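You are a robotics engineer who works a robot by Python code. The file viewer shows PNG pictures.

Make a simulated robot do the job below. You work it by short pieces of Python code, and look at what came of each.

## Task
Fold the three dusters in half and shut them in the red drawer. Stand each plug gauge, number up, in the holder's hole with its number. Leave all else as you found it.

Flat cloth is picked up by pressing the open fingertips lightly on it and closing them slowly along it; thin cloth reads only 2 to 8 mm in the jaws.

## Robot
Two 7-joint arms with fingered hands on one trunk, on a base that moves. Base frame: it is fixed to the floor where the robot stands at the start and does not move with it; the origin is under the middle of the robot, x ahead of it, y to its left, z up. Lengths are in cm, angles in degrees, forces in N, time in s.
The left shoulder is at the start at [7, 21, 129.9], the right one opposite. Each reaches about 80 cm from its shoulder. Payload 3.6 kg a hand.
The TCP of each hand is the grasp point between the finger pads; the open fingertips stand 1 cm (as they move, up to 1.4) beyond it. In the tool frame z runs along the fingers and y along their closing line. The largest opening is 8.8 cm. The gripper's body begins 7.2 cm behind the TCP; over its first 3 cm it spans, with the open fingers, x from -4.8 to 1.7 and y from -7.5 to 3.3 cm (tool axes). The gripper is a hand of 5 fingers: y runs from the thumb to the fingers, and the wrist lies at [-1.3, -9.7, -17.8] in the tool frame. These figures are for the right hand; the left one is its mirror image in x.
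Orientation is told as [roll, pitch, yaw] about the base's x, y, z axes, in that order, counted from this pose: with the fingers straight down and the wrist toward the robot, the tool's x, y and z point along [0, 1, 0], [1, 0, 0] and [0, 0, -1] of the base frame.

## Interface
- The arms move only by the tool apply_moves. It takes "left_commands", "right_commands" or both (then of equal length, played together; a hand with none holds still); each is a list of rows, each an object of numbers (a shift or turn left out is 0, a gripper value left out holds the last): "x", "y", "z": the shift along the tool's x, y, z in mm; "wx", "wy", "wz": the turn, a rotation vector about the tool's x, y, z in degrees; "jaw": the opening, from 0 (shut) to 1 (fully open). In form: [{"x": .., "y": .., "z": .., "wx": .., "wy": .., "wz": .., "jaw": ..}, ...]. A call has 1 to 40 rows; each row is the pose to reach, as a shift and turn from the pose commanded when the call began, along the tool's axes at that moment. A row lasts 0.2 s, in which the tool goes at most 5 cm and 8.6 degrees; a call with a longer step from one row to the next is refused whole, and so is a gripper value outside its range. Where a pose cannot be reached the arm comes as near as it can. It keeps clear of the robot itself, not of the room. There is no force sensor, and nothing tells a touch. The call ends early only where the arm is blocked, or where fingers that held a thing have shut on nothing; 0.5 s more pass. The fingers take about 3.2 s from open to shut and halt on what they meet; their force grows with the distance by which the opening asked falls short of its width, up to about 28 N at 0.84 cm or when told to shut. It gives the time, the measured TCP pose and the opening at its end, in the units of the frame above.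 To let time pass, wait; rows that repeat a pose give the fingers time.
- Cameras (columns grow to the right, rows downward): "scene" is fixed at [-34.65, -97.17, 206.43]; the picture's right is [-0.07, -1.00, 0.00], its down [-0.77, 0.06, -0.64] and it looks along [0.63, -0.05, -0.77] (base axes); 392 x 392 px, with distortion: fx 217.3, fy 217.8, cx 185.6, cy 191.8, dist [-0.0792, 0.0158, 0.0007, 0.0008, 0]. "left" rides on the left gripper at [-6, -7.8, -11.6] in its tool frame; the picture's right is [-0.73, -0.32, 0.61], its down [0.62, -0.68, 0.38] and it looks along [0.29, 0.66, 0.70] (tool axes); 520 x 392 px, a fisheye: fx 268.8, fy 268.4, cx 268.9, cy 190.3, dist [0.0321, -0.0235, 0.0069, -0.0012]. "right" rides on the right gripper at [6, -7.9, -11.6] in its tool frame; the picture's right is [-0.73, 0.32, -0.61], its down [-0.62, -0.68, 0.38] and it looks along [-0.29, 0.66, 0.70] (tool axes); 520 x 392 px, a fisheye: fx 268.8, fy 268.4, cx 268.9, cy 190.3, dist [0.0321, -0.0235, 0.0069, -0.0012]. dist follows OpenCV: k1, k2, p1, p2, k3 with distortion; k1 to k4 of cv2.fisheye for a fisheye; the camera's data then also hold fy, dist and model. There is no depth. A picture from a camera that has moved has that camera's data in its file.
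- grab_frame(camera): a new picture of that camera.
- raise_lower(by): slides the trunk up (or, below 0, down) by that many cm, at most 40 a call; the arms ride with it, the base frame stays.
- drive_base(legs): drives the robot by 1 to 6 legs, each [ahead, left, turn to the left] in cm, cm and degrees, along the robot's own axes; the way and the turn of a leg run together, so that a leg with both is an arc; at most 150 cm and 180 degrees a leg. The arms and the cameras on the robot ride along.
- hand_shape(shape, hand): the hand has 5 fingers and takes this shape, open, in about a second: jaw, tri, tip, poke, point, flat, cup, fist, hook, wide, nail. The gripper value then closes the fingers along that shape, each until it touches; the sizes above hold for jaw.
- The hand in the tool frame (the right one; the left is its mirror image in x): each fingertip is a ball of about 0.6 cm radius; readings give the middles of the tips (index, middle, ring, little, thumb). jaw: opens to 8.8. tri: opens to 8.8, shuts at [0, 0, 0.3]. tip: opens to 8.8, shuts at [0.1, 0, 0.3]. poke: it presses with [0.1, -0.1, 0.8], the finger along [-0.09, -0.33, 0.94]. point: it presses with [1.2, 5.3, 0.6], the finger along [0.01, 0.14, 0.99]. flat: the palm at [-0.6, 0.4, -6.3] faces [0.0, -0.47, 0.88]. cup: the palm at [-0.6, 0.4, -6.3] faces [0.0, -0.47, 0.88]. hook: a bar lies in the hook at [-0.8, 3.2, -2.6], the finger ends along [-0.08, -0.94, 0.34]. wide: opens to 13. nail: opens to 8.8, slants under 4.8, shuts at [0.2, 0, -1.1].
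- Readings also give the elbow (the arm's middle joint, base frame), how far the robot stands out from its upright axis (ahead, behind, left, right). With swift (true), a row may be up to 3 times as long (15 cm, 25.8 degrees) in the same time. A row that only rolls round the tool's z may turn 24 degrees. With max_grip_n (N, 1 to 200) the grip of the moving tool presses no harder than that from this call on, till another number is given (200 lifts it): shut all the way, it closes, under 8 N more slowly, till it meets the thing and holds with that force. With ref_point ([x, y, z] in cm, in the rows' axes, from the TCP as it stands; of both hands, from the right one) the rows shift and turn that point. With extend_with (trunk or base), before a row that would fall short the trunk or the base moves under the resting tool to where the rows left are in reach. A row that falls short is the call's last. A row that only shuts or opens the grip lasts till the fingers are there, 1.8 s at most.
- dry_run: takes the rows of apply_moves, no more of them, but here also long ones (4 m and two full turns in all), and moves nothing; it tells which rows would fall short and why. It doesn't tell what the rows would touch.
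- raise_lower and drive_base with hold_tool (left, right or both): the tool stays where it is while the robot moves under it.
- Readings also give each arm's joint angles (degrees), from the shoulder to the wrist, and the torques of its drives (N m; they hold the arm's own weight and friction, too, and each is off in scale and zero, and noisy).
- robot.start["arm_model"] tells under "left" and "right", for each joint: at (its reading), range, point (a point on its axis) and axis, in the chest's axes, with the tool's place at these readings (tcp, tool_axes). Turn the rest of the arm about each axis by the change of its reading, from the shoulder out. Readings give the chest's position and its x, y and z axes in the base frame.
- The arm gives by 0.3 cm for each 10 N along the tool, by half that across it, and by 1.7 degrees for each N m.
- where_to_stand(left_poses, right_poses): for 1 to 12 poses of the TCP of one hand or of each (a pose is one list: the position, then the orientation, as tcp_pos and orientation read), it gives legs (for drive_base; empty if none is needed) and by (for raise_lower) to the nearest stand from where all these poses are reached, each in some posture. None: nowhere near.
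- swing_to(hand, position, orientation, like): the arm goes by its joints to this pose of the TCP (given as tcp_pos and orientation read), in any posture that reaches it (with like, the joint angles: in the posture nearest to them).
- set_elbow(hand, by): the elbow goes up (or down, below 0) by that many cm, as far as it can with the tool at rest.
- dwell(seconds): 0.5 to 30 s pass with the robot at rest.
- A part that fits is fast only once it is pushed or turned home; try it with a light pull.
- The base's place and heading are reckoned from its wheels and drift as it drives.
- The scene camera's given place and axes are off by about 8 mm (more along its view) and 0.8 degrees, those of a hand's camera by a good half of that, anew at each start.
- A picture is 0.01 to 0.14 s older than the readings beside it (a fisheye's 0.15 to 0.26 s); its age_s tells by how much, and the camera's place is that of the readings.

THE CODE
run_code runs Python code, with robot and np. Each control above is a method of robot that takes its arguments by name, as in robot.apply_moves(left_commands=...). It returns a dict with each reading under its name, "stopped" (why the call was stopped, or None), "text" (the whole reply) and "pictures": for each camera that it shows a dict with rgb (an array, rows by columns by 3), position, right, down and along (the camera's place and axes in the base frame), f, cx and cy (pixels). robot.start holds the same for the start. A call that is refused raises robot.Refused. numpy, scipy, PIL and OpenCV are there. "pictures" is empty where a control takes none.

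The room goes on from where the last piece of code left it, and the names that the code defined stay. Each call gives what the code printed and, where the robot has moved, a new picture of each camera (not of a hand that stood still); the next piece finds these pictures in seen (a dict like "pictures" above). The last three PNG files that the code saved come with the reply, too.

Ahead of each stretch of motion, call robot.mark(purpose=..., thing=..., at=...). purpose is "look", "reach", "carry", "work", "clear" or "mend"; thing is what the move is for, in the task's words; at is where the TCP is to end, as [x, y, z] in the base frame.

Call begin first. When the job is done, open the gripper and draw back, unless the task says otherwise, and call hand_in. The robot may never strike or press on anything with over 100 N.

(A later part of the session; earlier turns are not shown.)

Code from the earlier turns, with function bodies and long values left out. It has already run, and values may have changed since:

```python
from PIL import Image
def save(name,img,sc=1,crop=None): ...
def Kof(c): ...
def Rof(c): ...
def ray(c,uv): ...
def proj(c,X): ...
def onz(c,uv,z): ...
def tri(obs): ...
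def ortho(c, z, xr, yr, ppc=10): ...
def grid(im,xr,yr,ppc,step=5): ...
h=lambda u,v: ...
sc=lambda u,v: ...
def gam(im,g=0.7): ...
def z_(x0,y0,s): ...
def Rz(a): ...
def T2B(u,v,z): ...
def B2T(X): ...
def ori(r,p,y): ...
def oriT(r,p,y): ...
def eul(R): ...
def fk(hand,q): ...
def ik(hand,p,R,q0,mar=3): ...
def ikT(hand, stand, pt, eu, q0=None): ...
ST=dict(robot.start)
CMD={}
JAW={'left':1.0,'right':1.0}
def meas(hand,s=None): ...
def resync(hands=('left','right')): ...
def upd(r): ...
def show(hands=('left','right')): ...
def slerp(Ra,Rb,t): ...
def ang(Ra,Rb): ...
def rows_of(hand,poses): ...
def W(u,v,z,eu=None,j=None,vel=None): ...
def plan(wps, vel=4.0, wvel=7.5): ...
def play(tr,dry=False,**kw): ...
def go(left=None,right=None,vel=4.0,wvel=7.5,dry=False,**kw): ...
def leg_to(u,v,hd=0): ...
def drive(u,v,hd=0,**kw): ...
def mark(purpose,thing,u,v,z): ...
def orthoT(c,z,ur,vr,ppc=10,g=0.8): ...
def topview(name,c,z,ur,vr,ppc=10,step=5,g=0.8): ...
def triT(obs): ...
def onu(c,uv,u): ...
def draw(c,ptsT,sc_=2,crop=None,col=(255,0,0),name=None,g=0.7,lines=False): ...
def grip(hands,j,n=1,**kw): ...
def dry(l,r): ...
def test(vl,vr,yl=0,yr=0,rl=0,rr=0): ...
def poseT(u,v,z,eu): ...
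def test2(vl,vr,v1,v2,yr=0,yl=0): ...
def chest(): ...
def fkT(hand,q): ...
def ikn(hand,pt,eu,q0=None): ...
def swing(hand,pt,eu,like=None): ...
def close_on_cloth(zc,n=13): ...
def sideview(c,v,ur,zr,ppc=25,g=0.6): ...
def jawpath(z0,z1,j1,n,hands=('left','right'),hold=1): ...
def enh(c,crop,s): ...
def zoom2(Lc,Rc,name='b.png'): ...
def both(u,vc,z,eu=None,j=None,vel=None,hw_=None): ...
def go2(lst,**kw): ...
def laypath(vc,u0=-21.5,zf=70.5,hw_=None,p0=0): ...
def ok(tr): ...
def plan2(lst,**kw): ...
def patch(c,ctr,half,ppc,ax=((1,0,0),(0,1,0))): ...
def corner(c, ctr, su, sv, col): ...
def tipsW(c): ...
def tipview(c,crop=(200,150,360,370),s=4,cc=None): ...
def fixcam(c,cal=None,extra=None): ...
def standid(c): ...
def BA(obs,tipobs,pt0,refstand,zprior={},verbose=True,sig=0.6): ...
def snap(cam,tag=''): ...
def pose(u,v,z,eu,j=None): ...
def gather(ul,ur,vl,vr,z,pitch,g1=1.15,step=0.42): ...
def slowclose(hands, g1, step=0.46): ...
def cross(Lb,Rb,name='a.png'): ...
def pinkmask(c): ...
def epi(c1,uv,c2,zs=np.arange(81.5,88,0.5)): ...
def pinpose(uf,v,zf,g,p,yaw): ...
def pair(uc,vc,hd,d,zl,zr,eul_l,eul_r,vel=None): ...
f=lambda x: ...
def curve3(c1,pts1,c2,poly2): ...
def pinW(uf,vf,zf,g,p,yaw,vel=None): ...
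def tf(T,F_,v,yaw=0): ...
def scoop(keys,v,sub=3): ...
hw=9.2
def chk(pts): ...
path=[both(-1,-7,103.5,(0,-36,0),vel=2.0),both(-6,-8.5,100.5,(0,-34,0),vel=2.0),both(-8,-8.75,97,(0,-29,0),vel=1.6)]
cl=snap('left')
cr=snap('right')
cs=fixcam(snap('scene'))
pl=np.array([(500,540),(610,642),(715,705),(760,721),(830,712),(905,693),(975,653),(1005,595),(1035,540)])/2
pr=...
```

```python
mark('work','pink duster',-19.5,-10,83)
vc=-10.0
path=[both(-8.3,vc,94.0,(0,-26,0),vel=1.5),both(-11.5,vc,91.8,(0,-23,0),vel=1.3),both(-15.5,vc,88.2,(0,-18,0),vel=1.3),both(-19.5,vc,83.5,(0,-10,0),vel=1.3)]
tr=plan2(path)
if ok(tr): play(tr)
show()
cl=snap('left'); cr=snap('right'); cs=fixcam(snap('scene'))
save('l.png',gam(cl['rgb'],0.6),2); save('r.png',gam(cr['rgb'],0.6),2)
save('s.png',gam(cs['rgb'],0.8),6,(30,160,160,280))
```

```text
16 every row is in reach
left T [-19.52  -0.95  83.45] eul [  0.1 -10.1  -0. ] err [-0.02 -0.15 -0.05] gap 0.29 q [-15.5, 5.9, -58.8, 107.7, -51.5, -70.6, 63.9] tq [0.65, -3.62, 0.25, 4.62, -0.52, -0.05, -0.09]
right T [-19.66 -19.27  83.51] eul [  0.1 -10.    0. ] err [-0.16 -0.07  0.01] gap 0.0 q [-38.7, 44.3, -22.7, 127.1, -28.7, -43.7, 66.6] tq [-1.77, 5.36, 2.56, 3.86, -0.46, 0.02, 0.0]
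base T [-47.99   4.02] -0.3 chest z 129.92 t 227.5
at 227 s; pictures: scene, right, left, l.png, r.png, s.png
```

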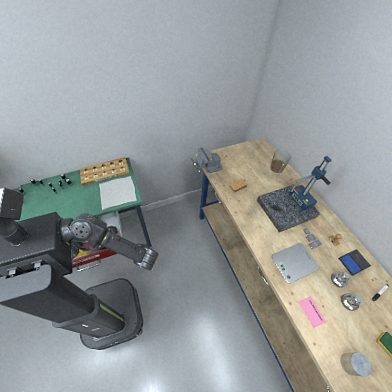

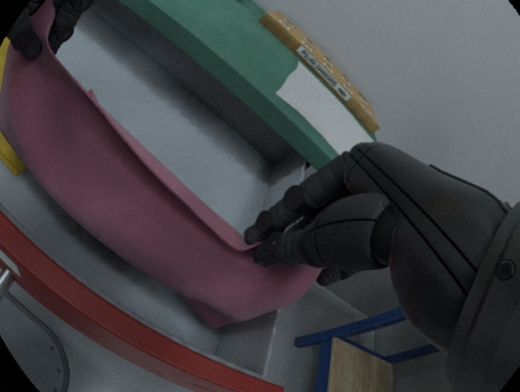

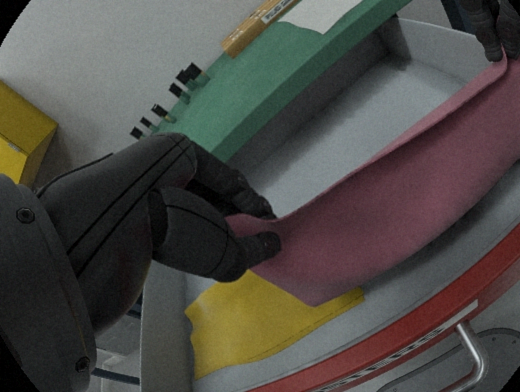

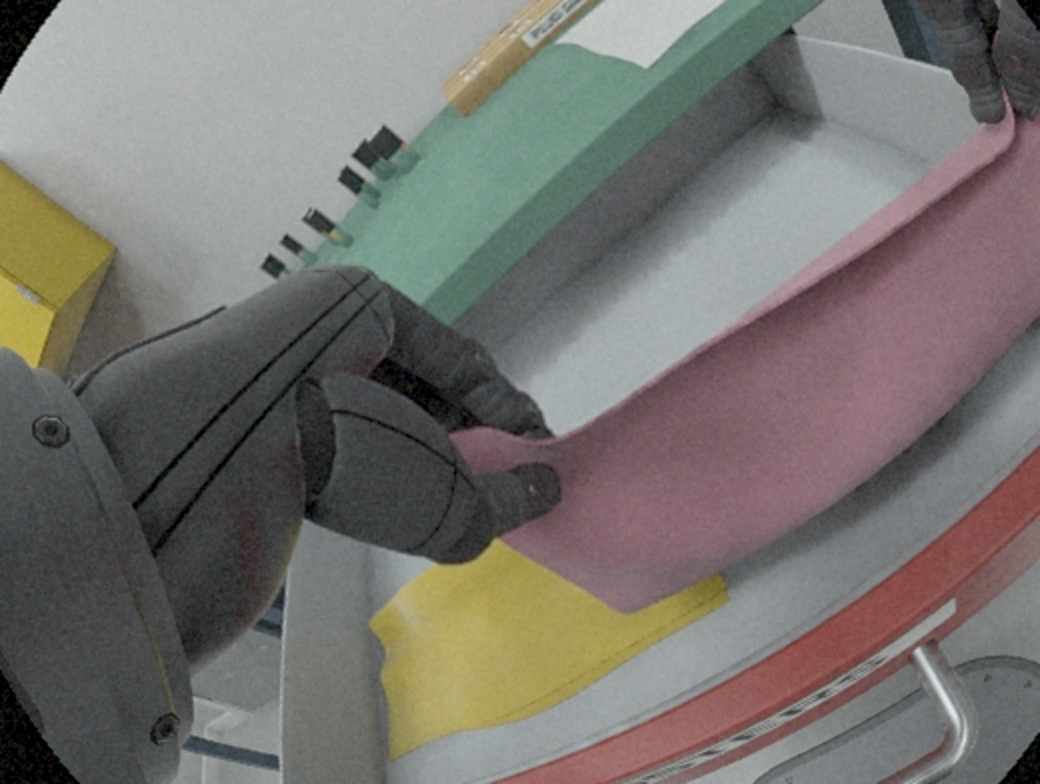

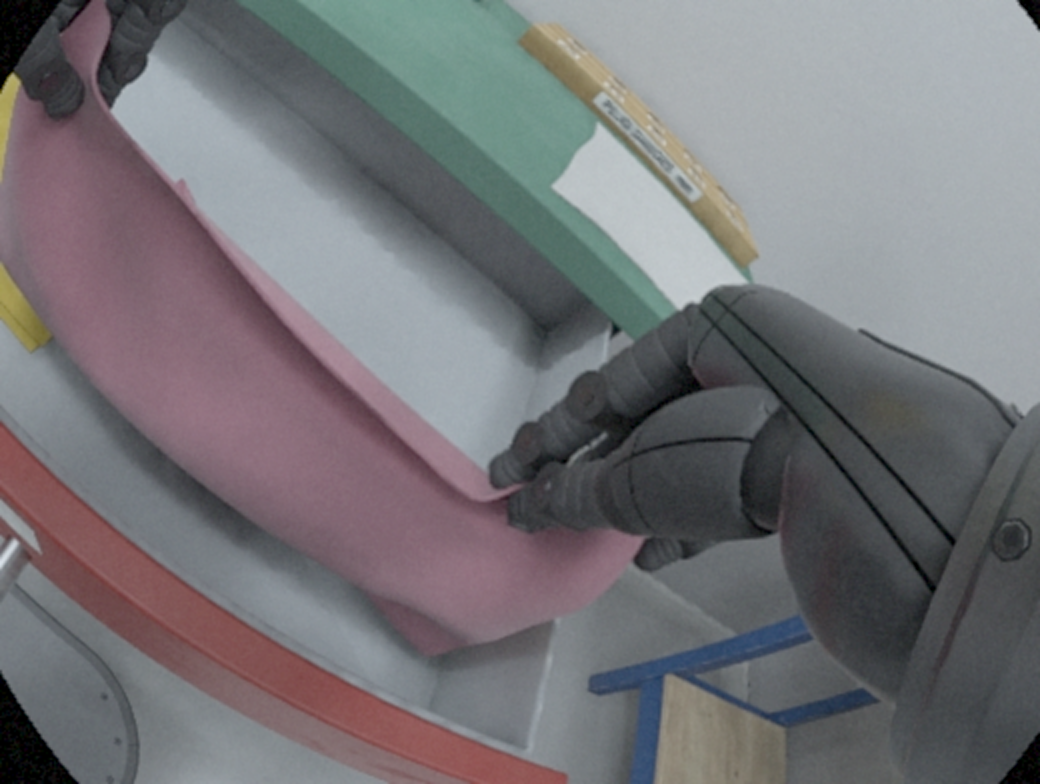

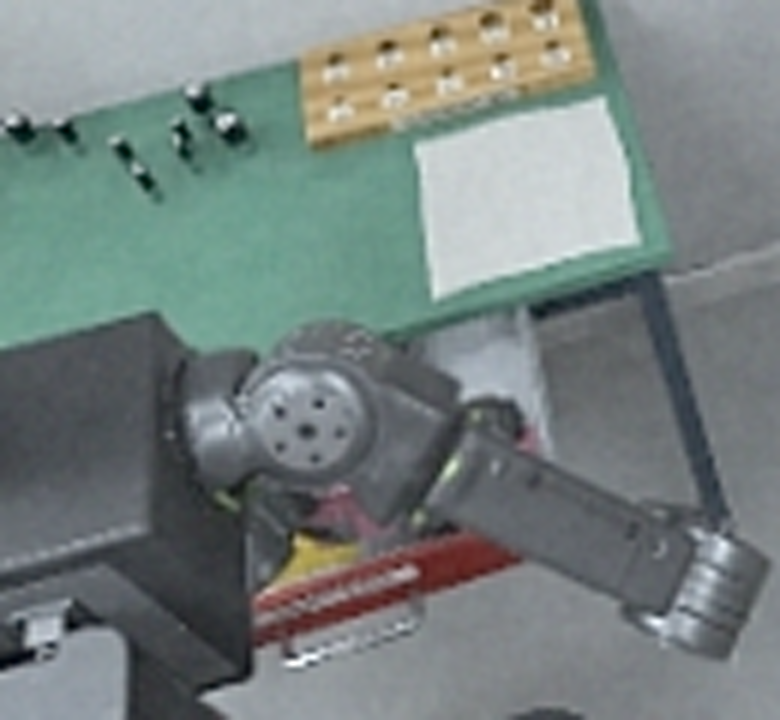

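```python
zz=z_(0,0,2)
print('corner',B2T(onz(cr,[zz(183,181)],70.9)))
print('right bend',B2T(onz(cr,[zz(432,655),zz(370,595),zz(470,642)],70.8)))
print('left bend',B2T(onz(cl,[zz(628,612),zz(720,572),zz(850,495),zz(1000,355)],72)))
print('yellow',B2T(onz(cl,[zz(728,598),zz(392,757),zz(370,625)],70.9)))
im1=topview(None,cr,70.8,(-28,4),(-28,12),18,5,0.6); im2=topview(None,cl,70.8,(-28,4),(-28,12),18,5,0.6)
Image.fromarray(np.hstack([im2,im1])).save('t.png')
save('r.png',gam(cr['rgb'],0.5),5,(140,230,340,350))
```

```text
corner [[-6.23  2.43 70.9 ]]
right bend [[-20.17 -23.89  70.8 ]
 [-19.12 -19.9   70.8 ]
 [-18.55 -25.62  70.8 ]]
left bend [[-18.78   3.33  72.  ]
 [-19.47  -1.43  72.  ]
 [-20.    -7.75  72.  ]
 [-19.66 -16.52  72.  ]]
yellow [[-20.28  -0.95  70.9 ]
 [-20.23  23.43  70.9 ]
 [ -9.28  25.08  70.9 ]]
at 227 s; pictures: t.png, r.png
```

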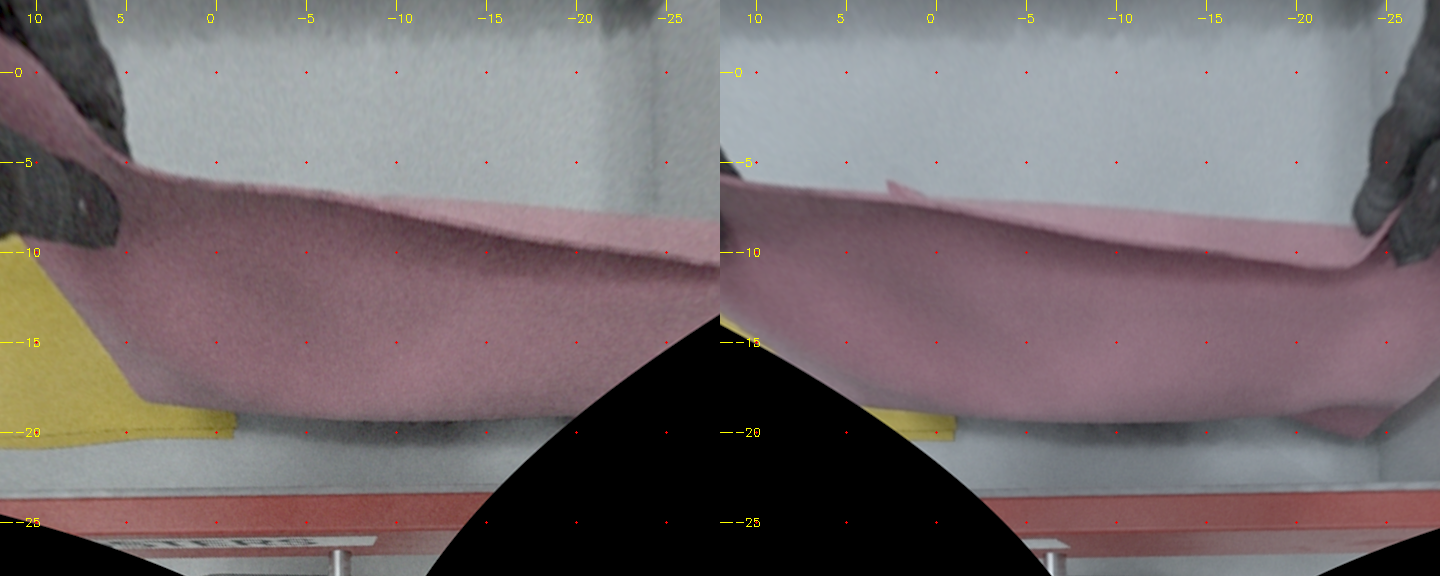

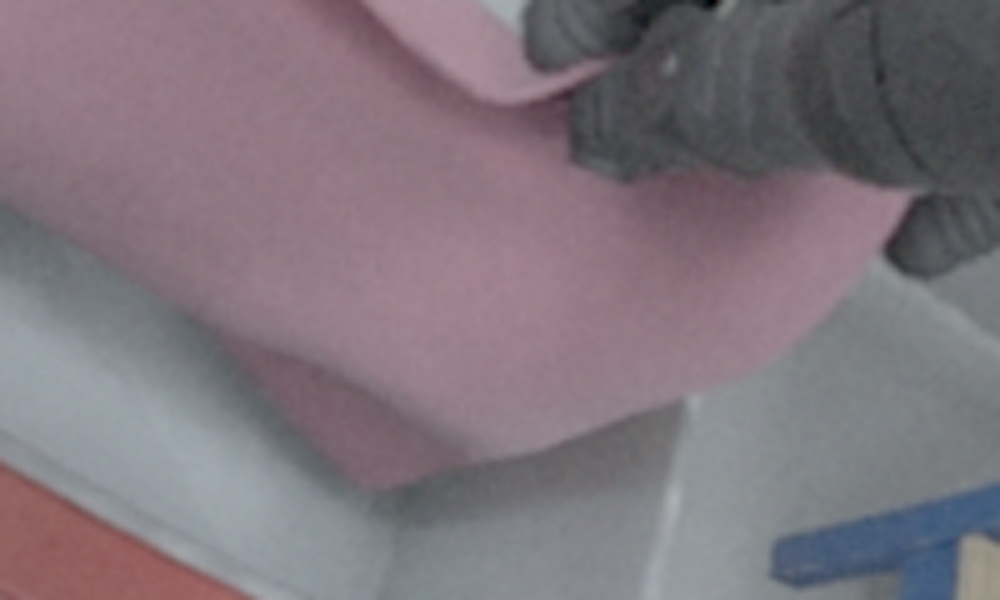

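```python
mark('work','pink duster',-14.5,-9.7,76.5)
vc=-9.7
path=[both(-18.3,vc,80.3,(0,-5,0),vel=1.3),both(-14.5,vc,76.5,(0,2,0),vel=1.3)]
tr=plan2(path)
if ok(tr): play(tr)
show()
cl=snap('left'); cr=snap('right')
save('l.png',gam(cl['rgb'],0.6),2); save('r.png',gam(cr['rgb'],0.6),2)
im1=topview(None,cr,70.8,(-28,4),(-28,12),18,5,0.6); im2=topview(None,cl,70.8,(-28,4),(-28,12),18,5,0.6)
Image.fromarray(np.hstack([im2,im1])).save('t.png')
```

```text
8 every row is in reach
left T [-14.47  -0.62  76.41] eul [-0.2  1.8  0.1] err [ 0.03 -0.12 -0.09] gap 0.29 q [-6.1, 1.4, -50.1, 91.5, -33.1, -65.4, 58.3] tq [3.79, -3.14, 0.96, 4.69, -0.35, 0.04, -0.09]
right T [-14.6  -18.92  76.49] eul [0.2 2.  0.2] err [-0.1  -0.02 -0.01] gap 0.0 q [-16.0, 41.5, -33.6, 109.6, -6.0, -47.5, 54.8] tq [1.73, 5.48, 3.18, 3.64, -0.45, 0.05, -0.02]
base T [-47.99   4.02] -0.3 chest z 129.9 t 230.3
at 230 s; pictures: scene, right, left, l.png, r.png, t.png
```

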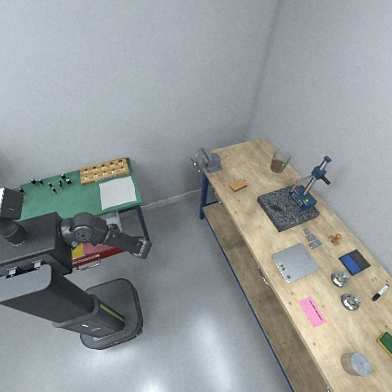

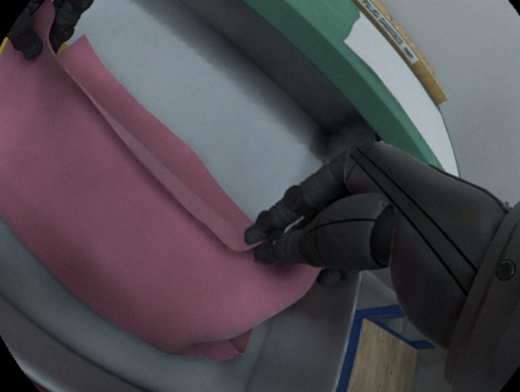

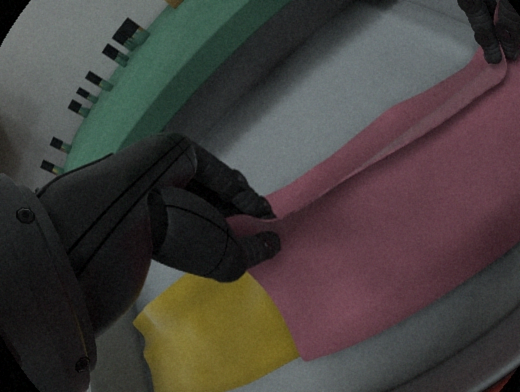

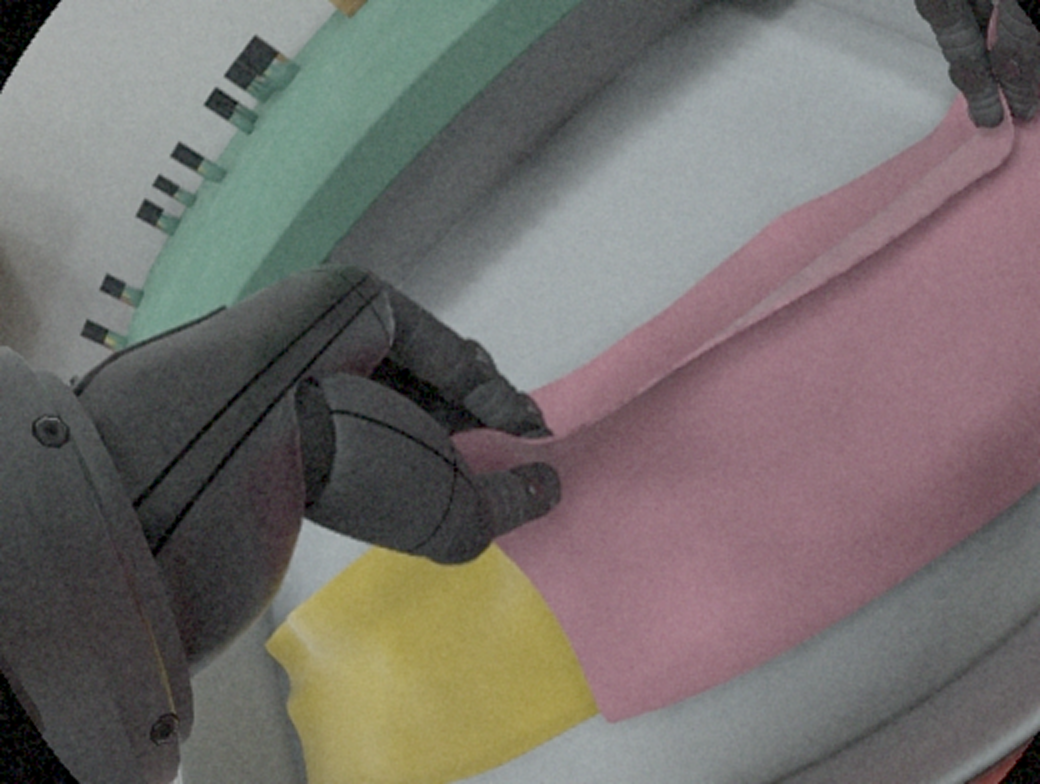

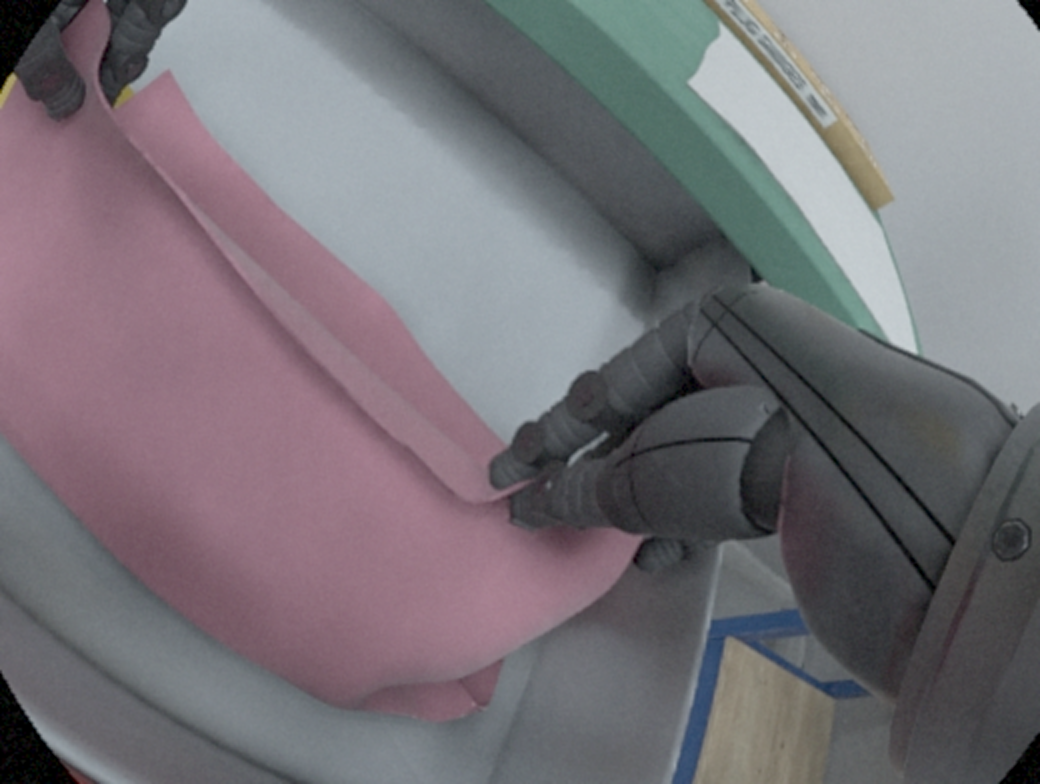

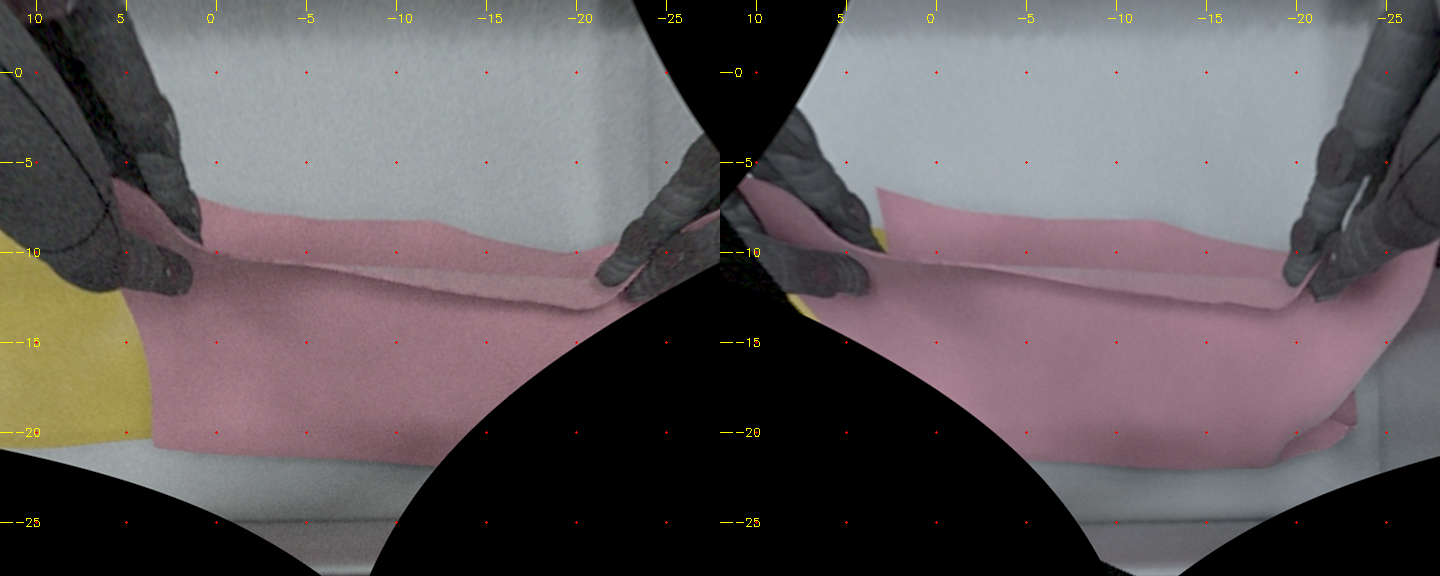

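```python
mark('work','pink duster',-10.2,-8.9,72.7)
path=[(W(-11.2,0.0,74.2,(0,7,-3),vel=1.2),W(-12.5,-18.4,74.0,(0,7,-3),vel=1.2)),(W(-9.2,0.4,72.9,(0,10,-6),vel=1.0),W(-11.2,-18.0,72.6,(0,10,-6),vel=1.0))]
tr=plan2(path)
if ok(tr): play(tr)
show()
cl=snap('left'); cr=snap('right')
save('l.png',gam(cl['rgb'],0.6),2); save('r.png',gam(cr['rgb'],0.6),2)
im1=topview(None,cr,71.0,(-28,4),(-28,12),18,5,0.6); im2=topview(None,cl,71.0,(-28,4),(-28,12),18,5,0.6)
Image.fromarray(np.hstack([im2,im1])).save('t.png')
```

```text
7 every row is in reach
left T [-9.15  0.33 72.82] eul [-0.   9.7 -5.9] err [ 0.05 -0.07 -0.08] gap 0.29 q [5.8, 0.1, -46.7, 76.7, -15.6, -60.7, 47.2] tq [7.09, -2.69, 1.32, 4.02, -0.36, 0.09, -0.12]
right T [-11.25 -17.93  72.54] eul [ 0.3 10.  -6. ] err [-0.05  0.07 -0.06] gap 0.0 q [-4.8, 33.4, -36.2, 95.7, 2.8, -52.7, 50.8] tq [4.32, 4.91, 3.2, 3.32, -0.46, -0.04, -0.03]
base T [-47.99   4.02] -0.3 chest z 129.92 t 232.2
at 232 s; pictures: scene, right, left, l.png, r.png, t.png
```

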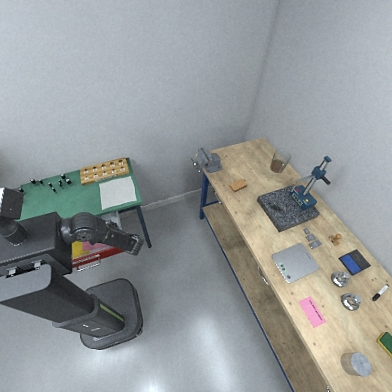

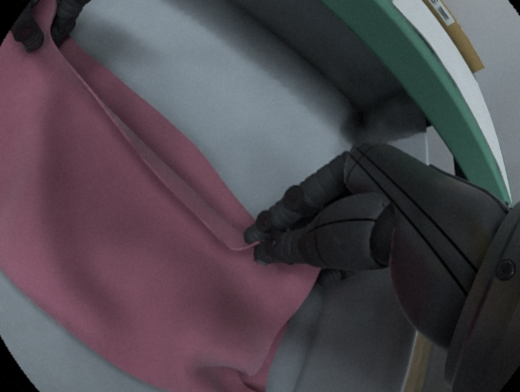

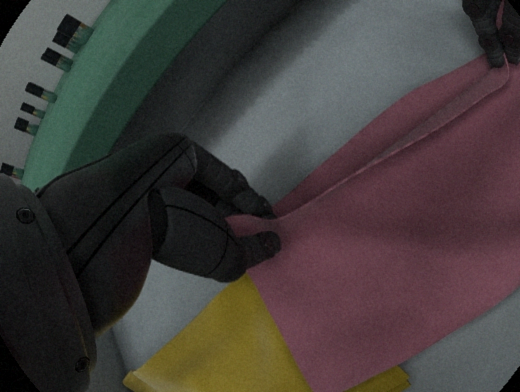

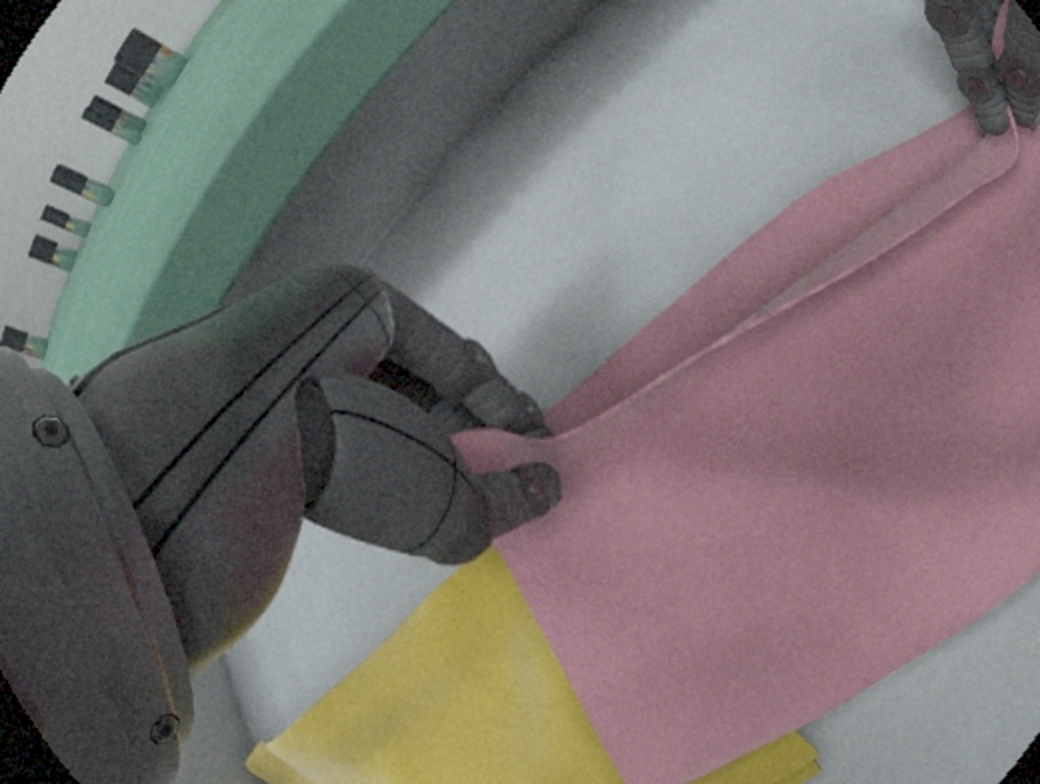

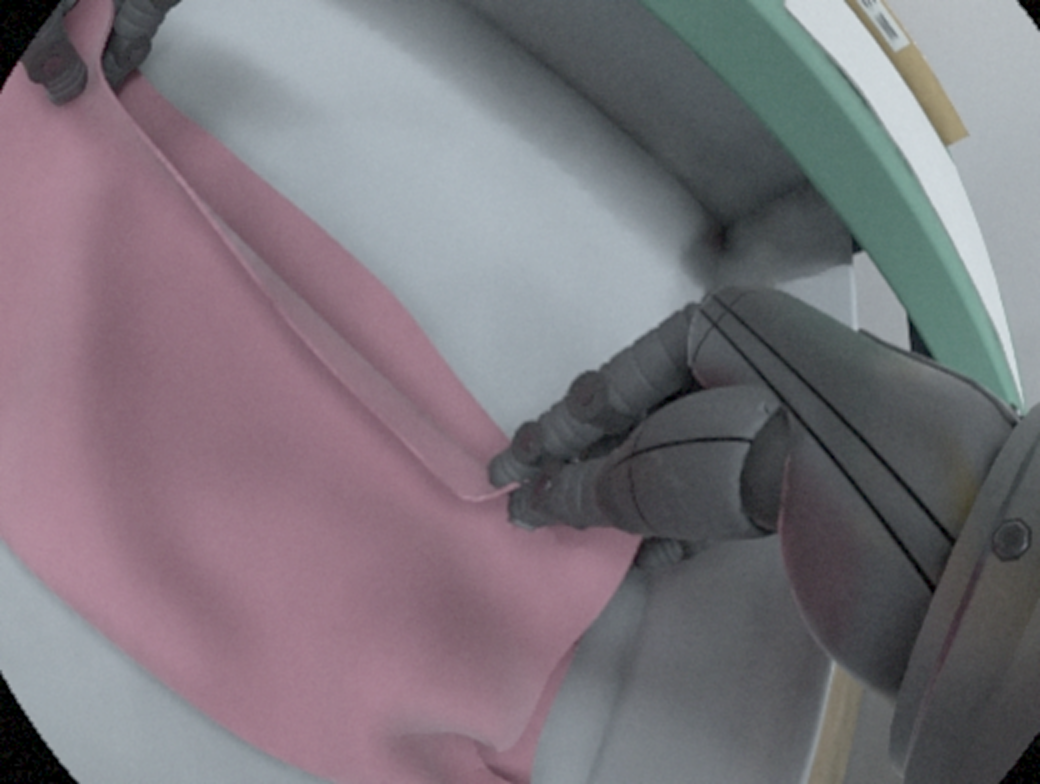

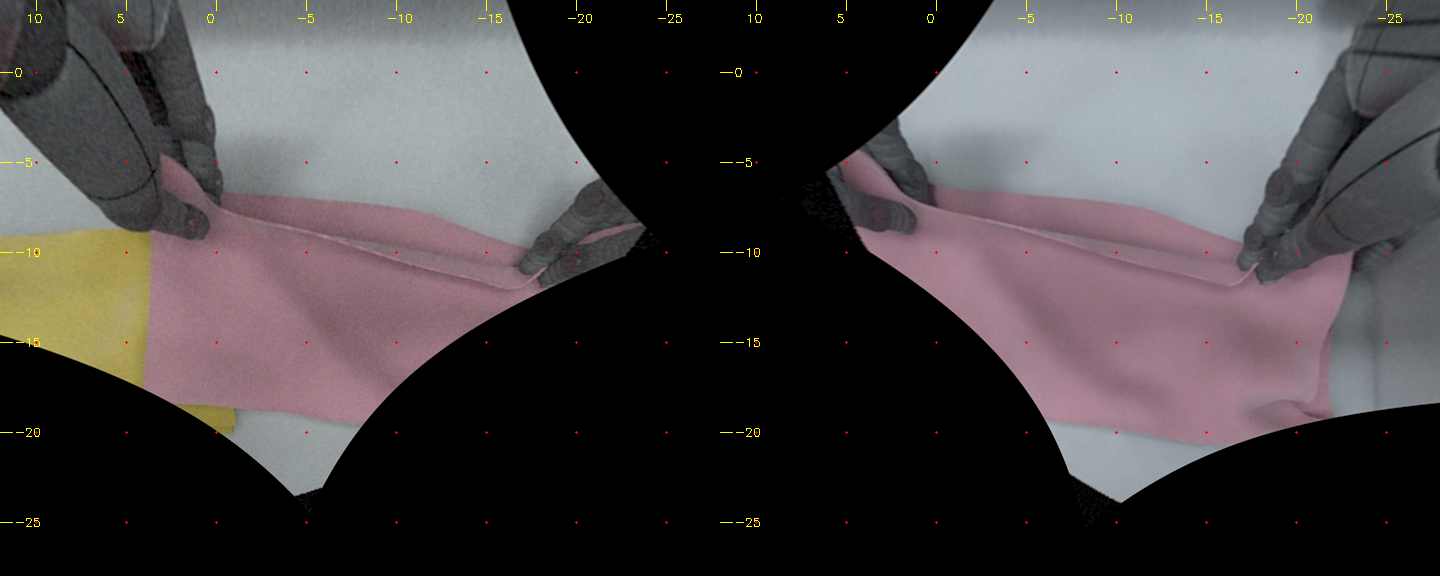

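```python
mark('clear','pink duster',-9,-8.9,80)
def openrows(js):
    return {h:[(CMD[h][0],CMD[h][1],j) for j in js] for h in ('left','right')}
try:
    play(openrows([0.09,0.16,0.22,0.22]),max_grip_n=200)
except RuntimeError as e:
    print(e)
JAW['left']=JAW['right']=0.22
cl=snap('left'); cr=snap('right')
save('l0.png',np.hstack([gam(cl['rgb'],0.6),gam(cr['rgb'],0.6)]),1.5)
path=[(W(-7.7,0.3,73.6,(0,5,-5),vel=1.0),W(-9.0,-18.1,73.2,(0,6,-5),vel=1.0)),(W(-7.2,0.3,76,(0,0,-3),vel=1.5),W(-7.8,-18.2,75.5,(0,0,-3),vel=1.5)),(W(-9,0.3,82,(0,-3,0),vel=2.5),W(-9,-18.3,82,(0,-3,0),vel=2.5))]
tr=plan2(path)
if ok(tr): play(tr)
show()
cl=snap('left'); cr=snap('right')
save('l.png',np.hstack([gam(cl['rgb'],0.6),gam(cr['rgb'],0.6)]),1.5)
im1=topview(None,cr,71.0,(-28,4),(-28,12),18,5,0.6); im2=topview(None,cl,71.0,(-28,4),(-28,12),18,5,0.6)
Image.fromarray(np.hstack([im2,im1])).save('t.png')
```

```text
8 every row is in reach
left T [-8.97  0.25 81.93] eul [ 0.1 -3.1  0. ] err [ 0.03 -0.05 -0.07] gap 1.95 q [-0.8, 2.1, -48.5, 97.9, -30.6, -69.9, 53.1] tq [4.58, -3.66, 0.7, 5.14, -0.28, 0.26, -0.06]
right T [ -9.11 -18.31  81.92] eul [ 0.2 -2.9 -0.3] err [-0.11 -0.01 -0.08] gap 2.02 q [-9.6, 42.0, -32.4, 114.6, -2.9, -53.3, 52.7] tq [3.03, 5.82, 3.35, 4.42, -0.22, 0.3, 0.01]
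base T [-47.99   4.02] -0.3 chest z 129.92 t 236.4
at 236 s; pictures: scene, right, left, l0.png, l.png, t.png
```

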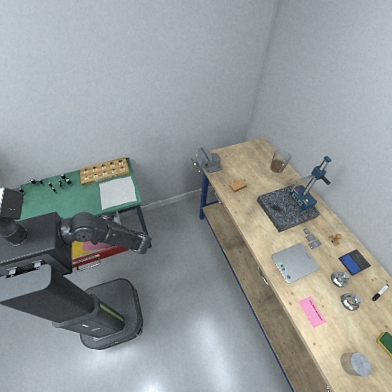

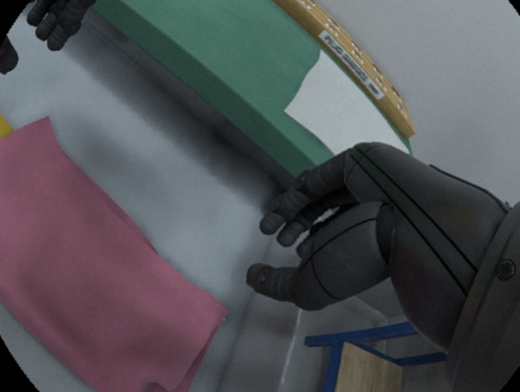

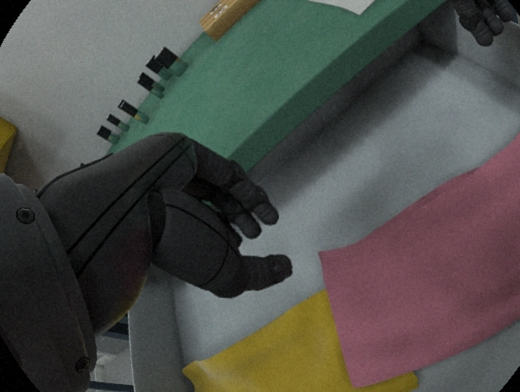

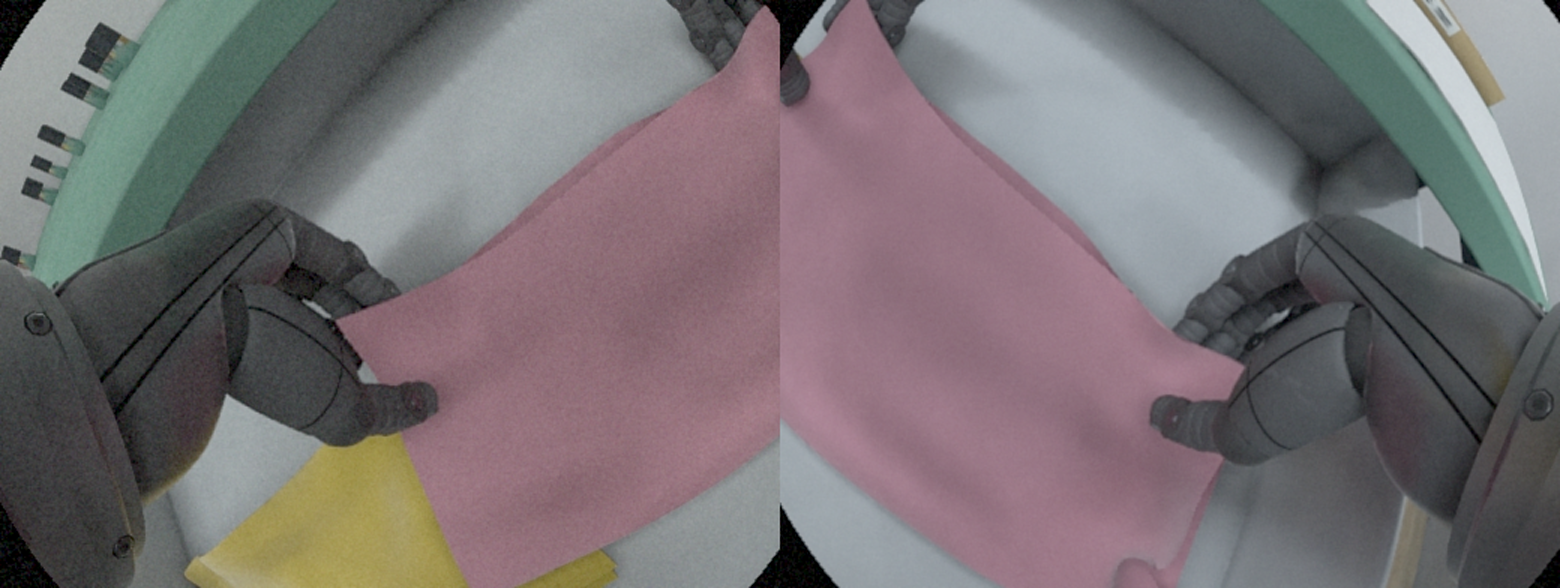

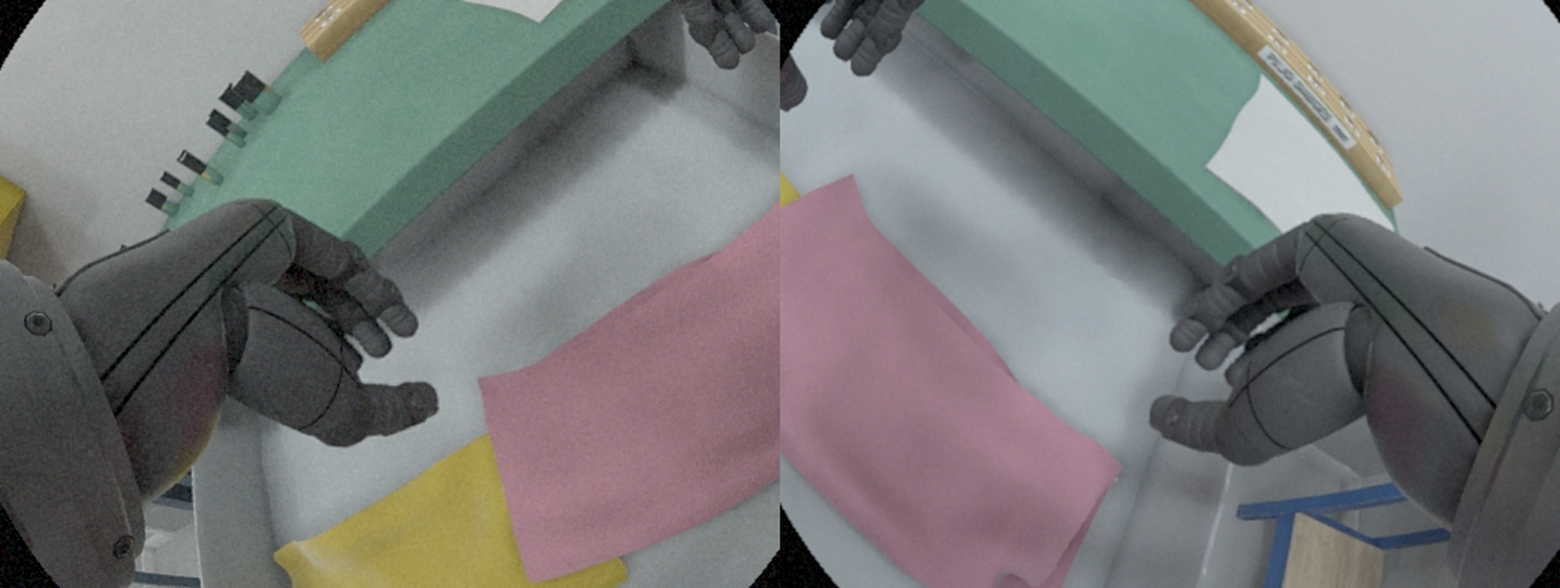

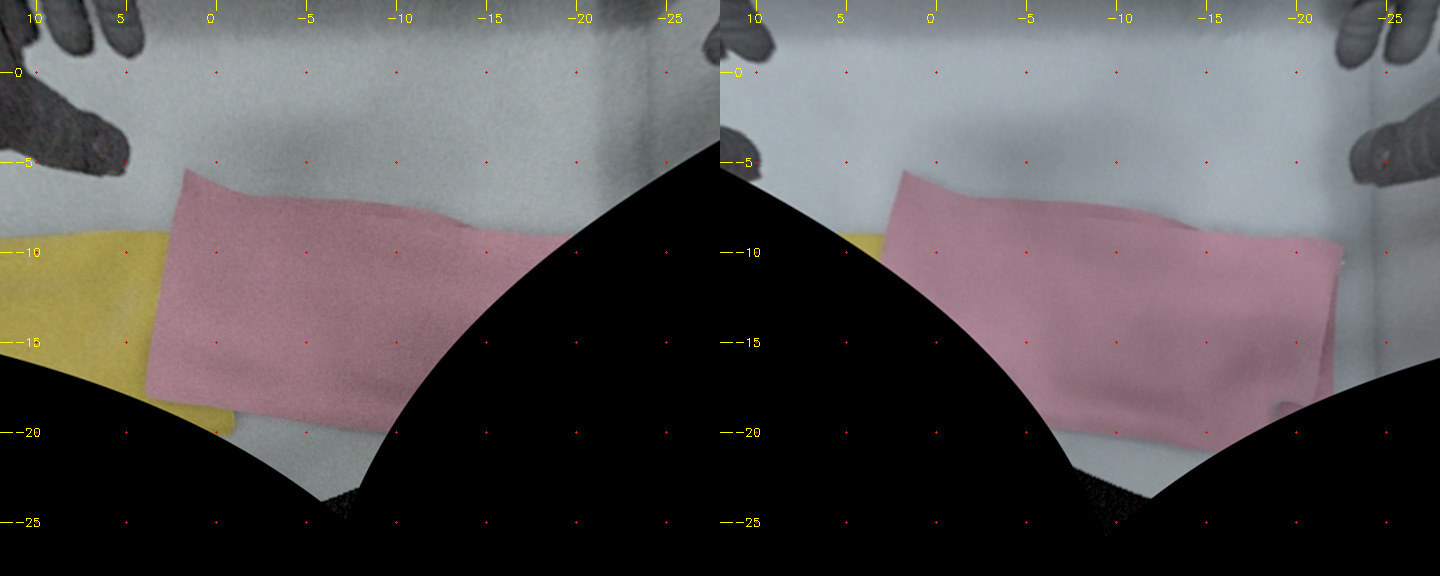

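```python
def chkS(stand,pts):
    q={h:np.array(ST[h+'_joint angles']) for h in ('left','right')}
    for (u,vc,z,p) in pts:
        s=f'{u,vc,z,p} '
        for h,sg in(('left',1),('right',-1)):
            q[h],e,a,el=ikT(h,stand,(u,vc+sg*9.6,z),(0,p,0),q[h]); s+=f' {h} {q[h]} {e:.1f} {a:.1f} {el}'
        print(s)
pts=[(-9,-31,82,-3),(2,-27.8,87,-15),(2.7,-27.8,81,-25),(-1,-27.8,80.6,-43),(0.7,-27.8,82.5,-30),(3,-27.8,95,-30),(3,-27.8,104,-33),(-8,-9,97,-29),(-19.5,-9,83.5,-10),(-9,-9,73,10)]
chkS((-48,-18,0,130),pts)
```

```text
(-9, -31, 82, -3)  left [  0.   1. -48.  96. -30. -70.  53.] 0.0 0.0 [-39.   2.  99.] right [ -9.  43. -32. 113.  -1. -52.  53.] 0.0 0.0 [-42. -59. 107.]
(2, -27.8, 87, -15)  left [ 11.   4. -44.  93. -28. -62.  51.] 0.0 0.0 [-33.   3. 100.] right [  5.  34. -33. 106.  -6. -51.  50.] 0.0 0.0 [-36. -55. 104.]
(2.7, -27.8, 81, -25)  left [ 10.   4. -48.  77. -49. -47.  74.] 0.0 0.0 [-34.   3. 100.] right [ -2.  23. -27.  91. -30. -29.  59.] 0.0 0.0 [-39. -50. 101.]
(-1, -27.8, 80.6, -43)  left [  9.   8. -62.  72. -80. -56. 108.] 0.0 0.0 [-35.   5. 100.] right [ -2.  32. -45.  86. -85. -40. 121.] 0.0 0.0 [-40. -53. 103.]
(0.7, -27.8, 82.5, -30)  left [ 12.  10. -59.  83. -52. -55.  85.] 0.0 0.0 [-33.   6. 100.] right [  7.  39. -51.  96. -46. -42.  94.] 0.0 0.0 [-36. -56. 105.]
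(3, -27.8, 95, -30)  left [ 18.  12. -56. 104. -36. -68.  64.] 0.0 0.0 [-30.   7. 102.] right [ 16.  49. -51. 117. -22. -55.  78.] 0.0 0.0 [-33. -61. 110.]
(3, -27.8, 104, -33)  left [ 22.  11. -54. 115. -32. -78.  54.] 0.0 0.0 [-28.   7. 102.] right [ 22.  54. -48. 129. -12. -63.  72.] 0.0 0.0 [-32. -62. 112.]
(-8, -9, 97, -29)  left [ -5.  53. -45. 137. -32. -64.  76.] 0.0 0.0 [-41.  27. 110.] right [  4.  17. -60. 124. -45. -78.  61.] 0.0 0.0 [-37. -45. 100.]
(-19.5, -9, 83.5, -10)  left [-16.  52. -52. 127. -34. -60.  83.] 0.0 0.0 [-45.  26. 110.] right [ -8.  19. -64. 115. -43. -75.  70.] 0.0 0.0 [-44. -47. 100.]
(-9, -9, 73, 10)  left [ 11.  37. -55.  92.   7. -52.  59.] 0.0 0.0 [-35.  20. 105.] right [ 10.   8. -53.  80. -10. -64.  57.] 0.0 0.0 [-34. -41. 100.]
at 236 s; pictures: none, as the robot has not moved
```

```python
print([j['range'] for j in robot.start['arm_model']['right']['joints']] if 'joints' in robot.start['arm_model']['right'] else robot.start['arm_model']['right'])
mark('reach','white duster',-9,-31,82)
drive(-48,-18,0)
show()
cl=snap('left'); cr=snap('right'); cs=fixcam(snap('scene'))
save('l.png',np.hstack([gam(cl['rgb'],0.6),gam(cr['rgb'],0.6)]),1.5)
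im1=topview(None,cr,82.05,(-4,32),(-48,-8),18,5,0.8); im2=topview(None,cl,82.05,(-4,32),(-48,-8),18,5,0.8)
Image.fromarray(np.hstack([im2,im1])).save('t.png')
```

```text
{'at': [-35.01, 40.54, 9.42, 115.3, 30.54, -44.09, 13.65], 'range': [[-66.0, 170.0], [-23.0, 147.0], [-147.0, 147.0], [2.0, 144.0], [-164.0, 164.0], [-81.0, 81.0], [-172.0, 172.0]], 'point': [[6.88, -14.04, 0.04], [6.88, -20.83, 0.05], [2.87, -26.82, -5.67], [-3.95, -41.16, -20.42], [5.05, -41.49, -24.2], [24.3, -38.22, -27.49], [27.62, -38.23, -31.88]], 'axis': [[0.0, -1.0, 0.0015], [-0.8196, 0.0009, 0.5729], [-0.4354, -0.6509, -0.6219], [0.2332, -0.7488, 0.6204], [0.9722, 0.165, -0.1662], [0.1896, -0.9711, 0.145], [0.6026, -0.0015, -0.7981]], 'slides': [False, False, False, False, False, False, False], 'tcp': [34.01, -37.0, -45.26], 'tool_axes': [[-0.0013, 1.0, -0.0028], [1.0, 0.0013, 0.0009], [0.0009, -0.0028, -1.0]]}
left T [ -8.82 -21.57  81.93] eul [ 0.3 -3.1  1. ] err [0. 0. 0.] gap 1.95 q [-1.0, 2.4, -48.3, 98.2, -30.3, -69.8, 53.0] tq [4.55, -2.92, 1.14, 5.16, -0.22, 0.38, -0.03]
right T [ -8.58 -40.1   81.89] eul [ 0.3 -2.9  0.7] err [0. 0. 0.] gap 2.02 q [-9.4, 41.7, -32.6, 114.8, -3.1, -53.9, 52.6] tq [3.8, 4.11, 2.56, 4.54, -0.36, 0.32, 0.01]
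base T [-47.63 -18.45] 1.0 chest z 129.92 t 238.0
at 238 s; pictures: scene, right, left, l.png, t.png
```

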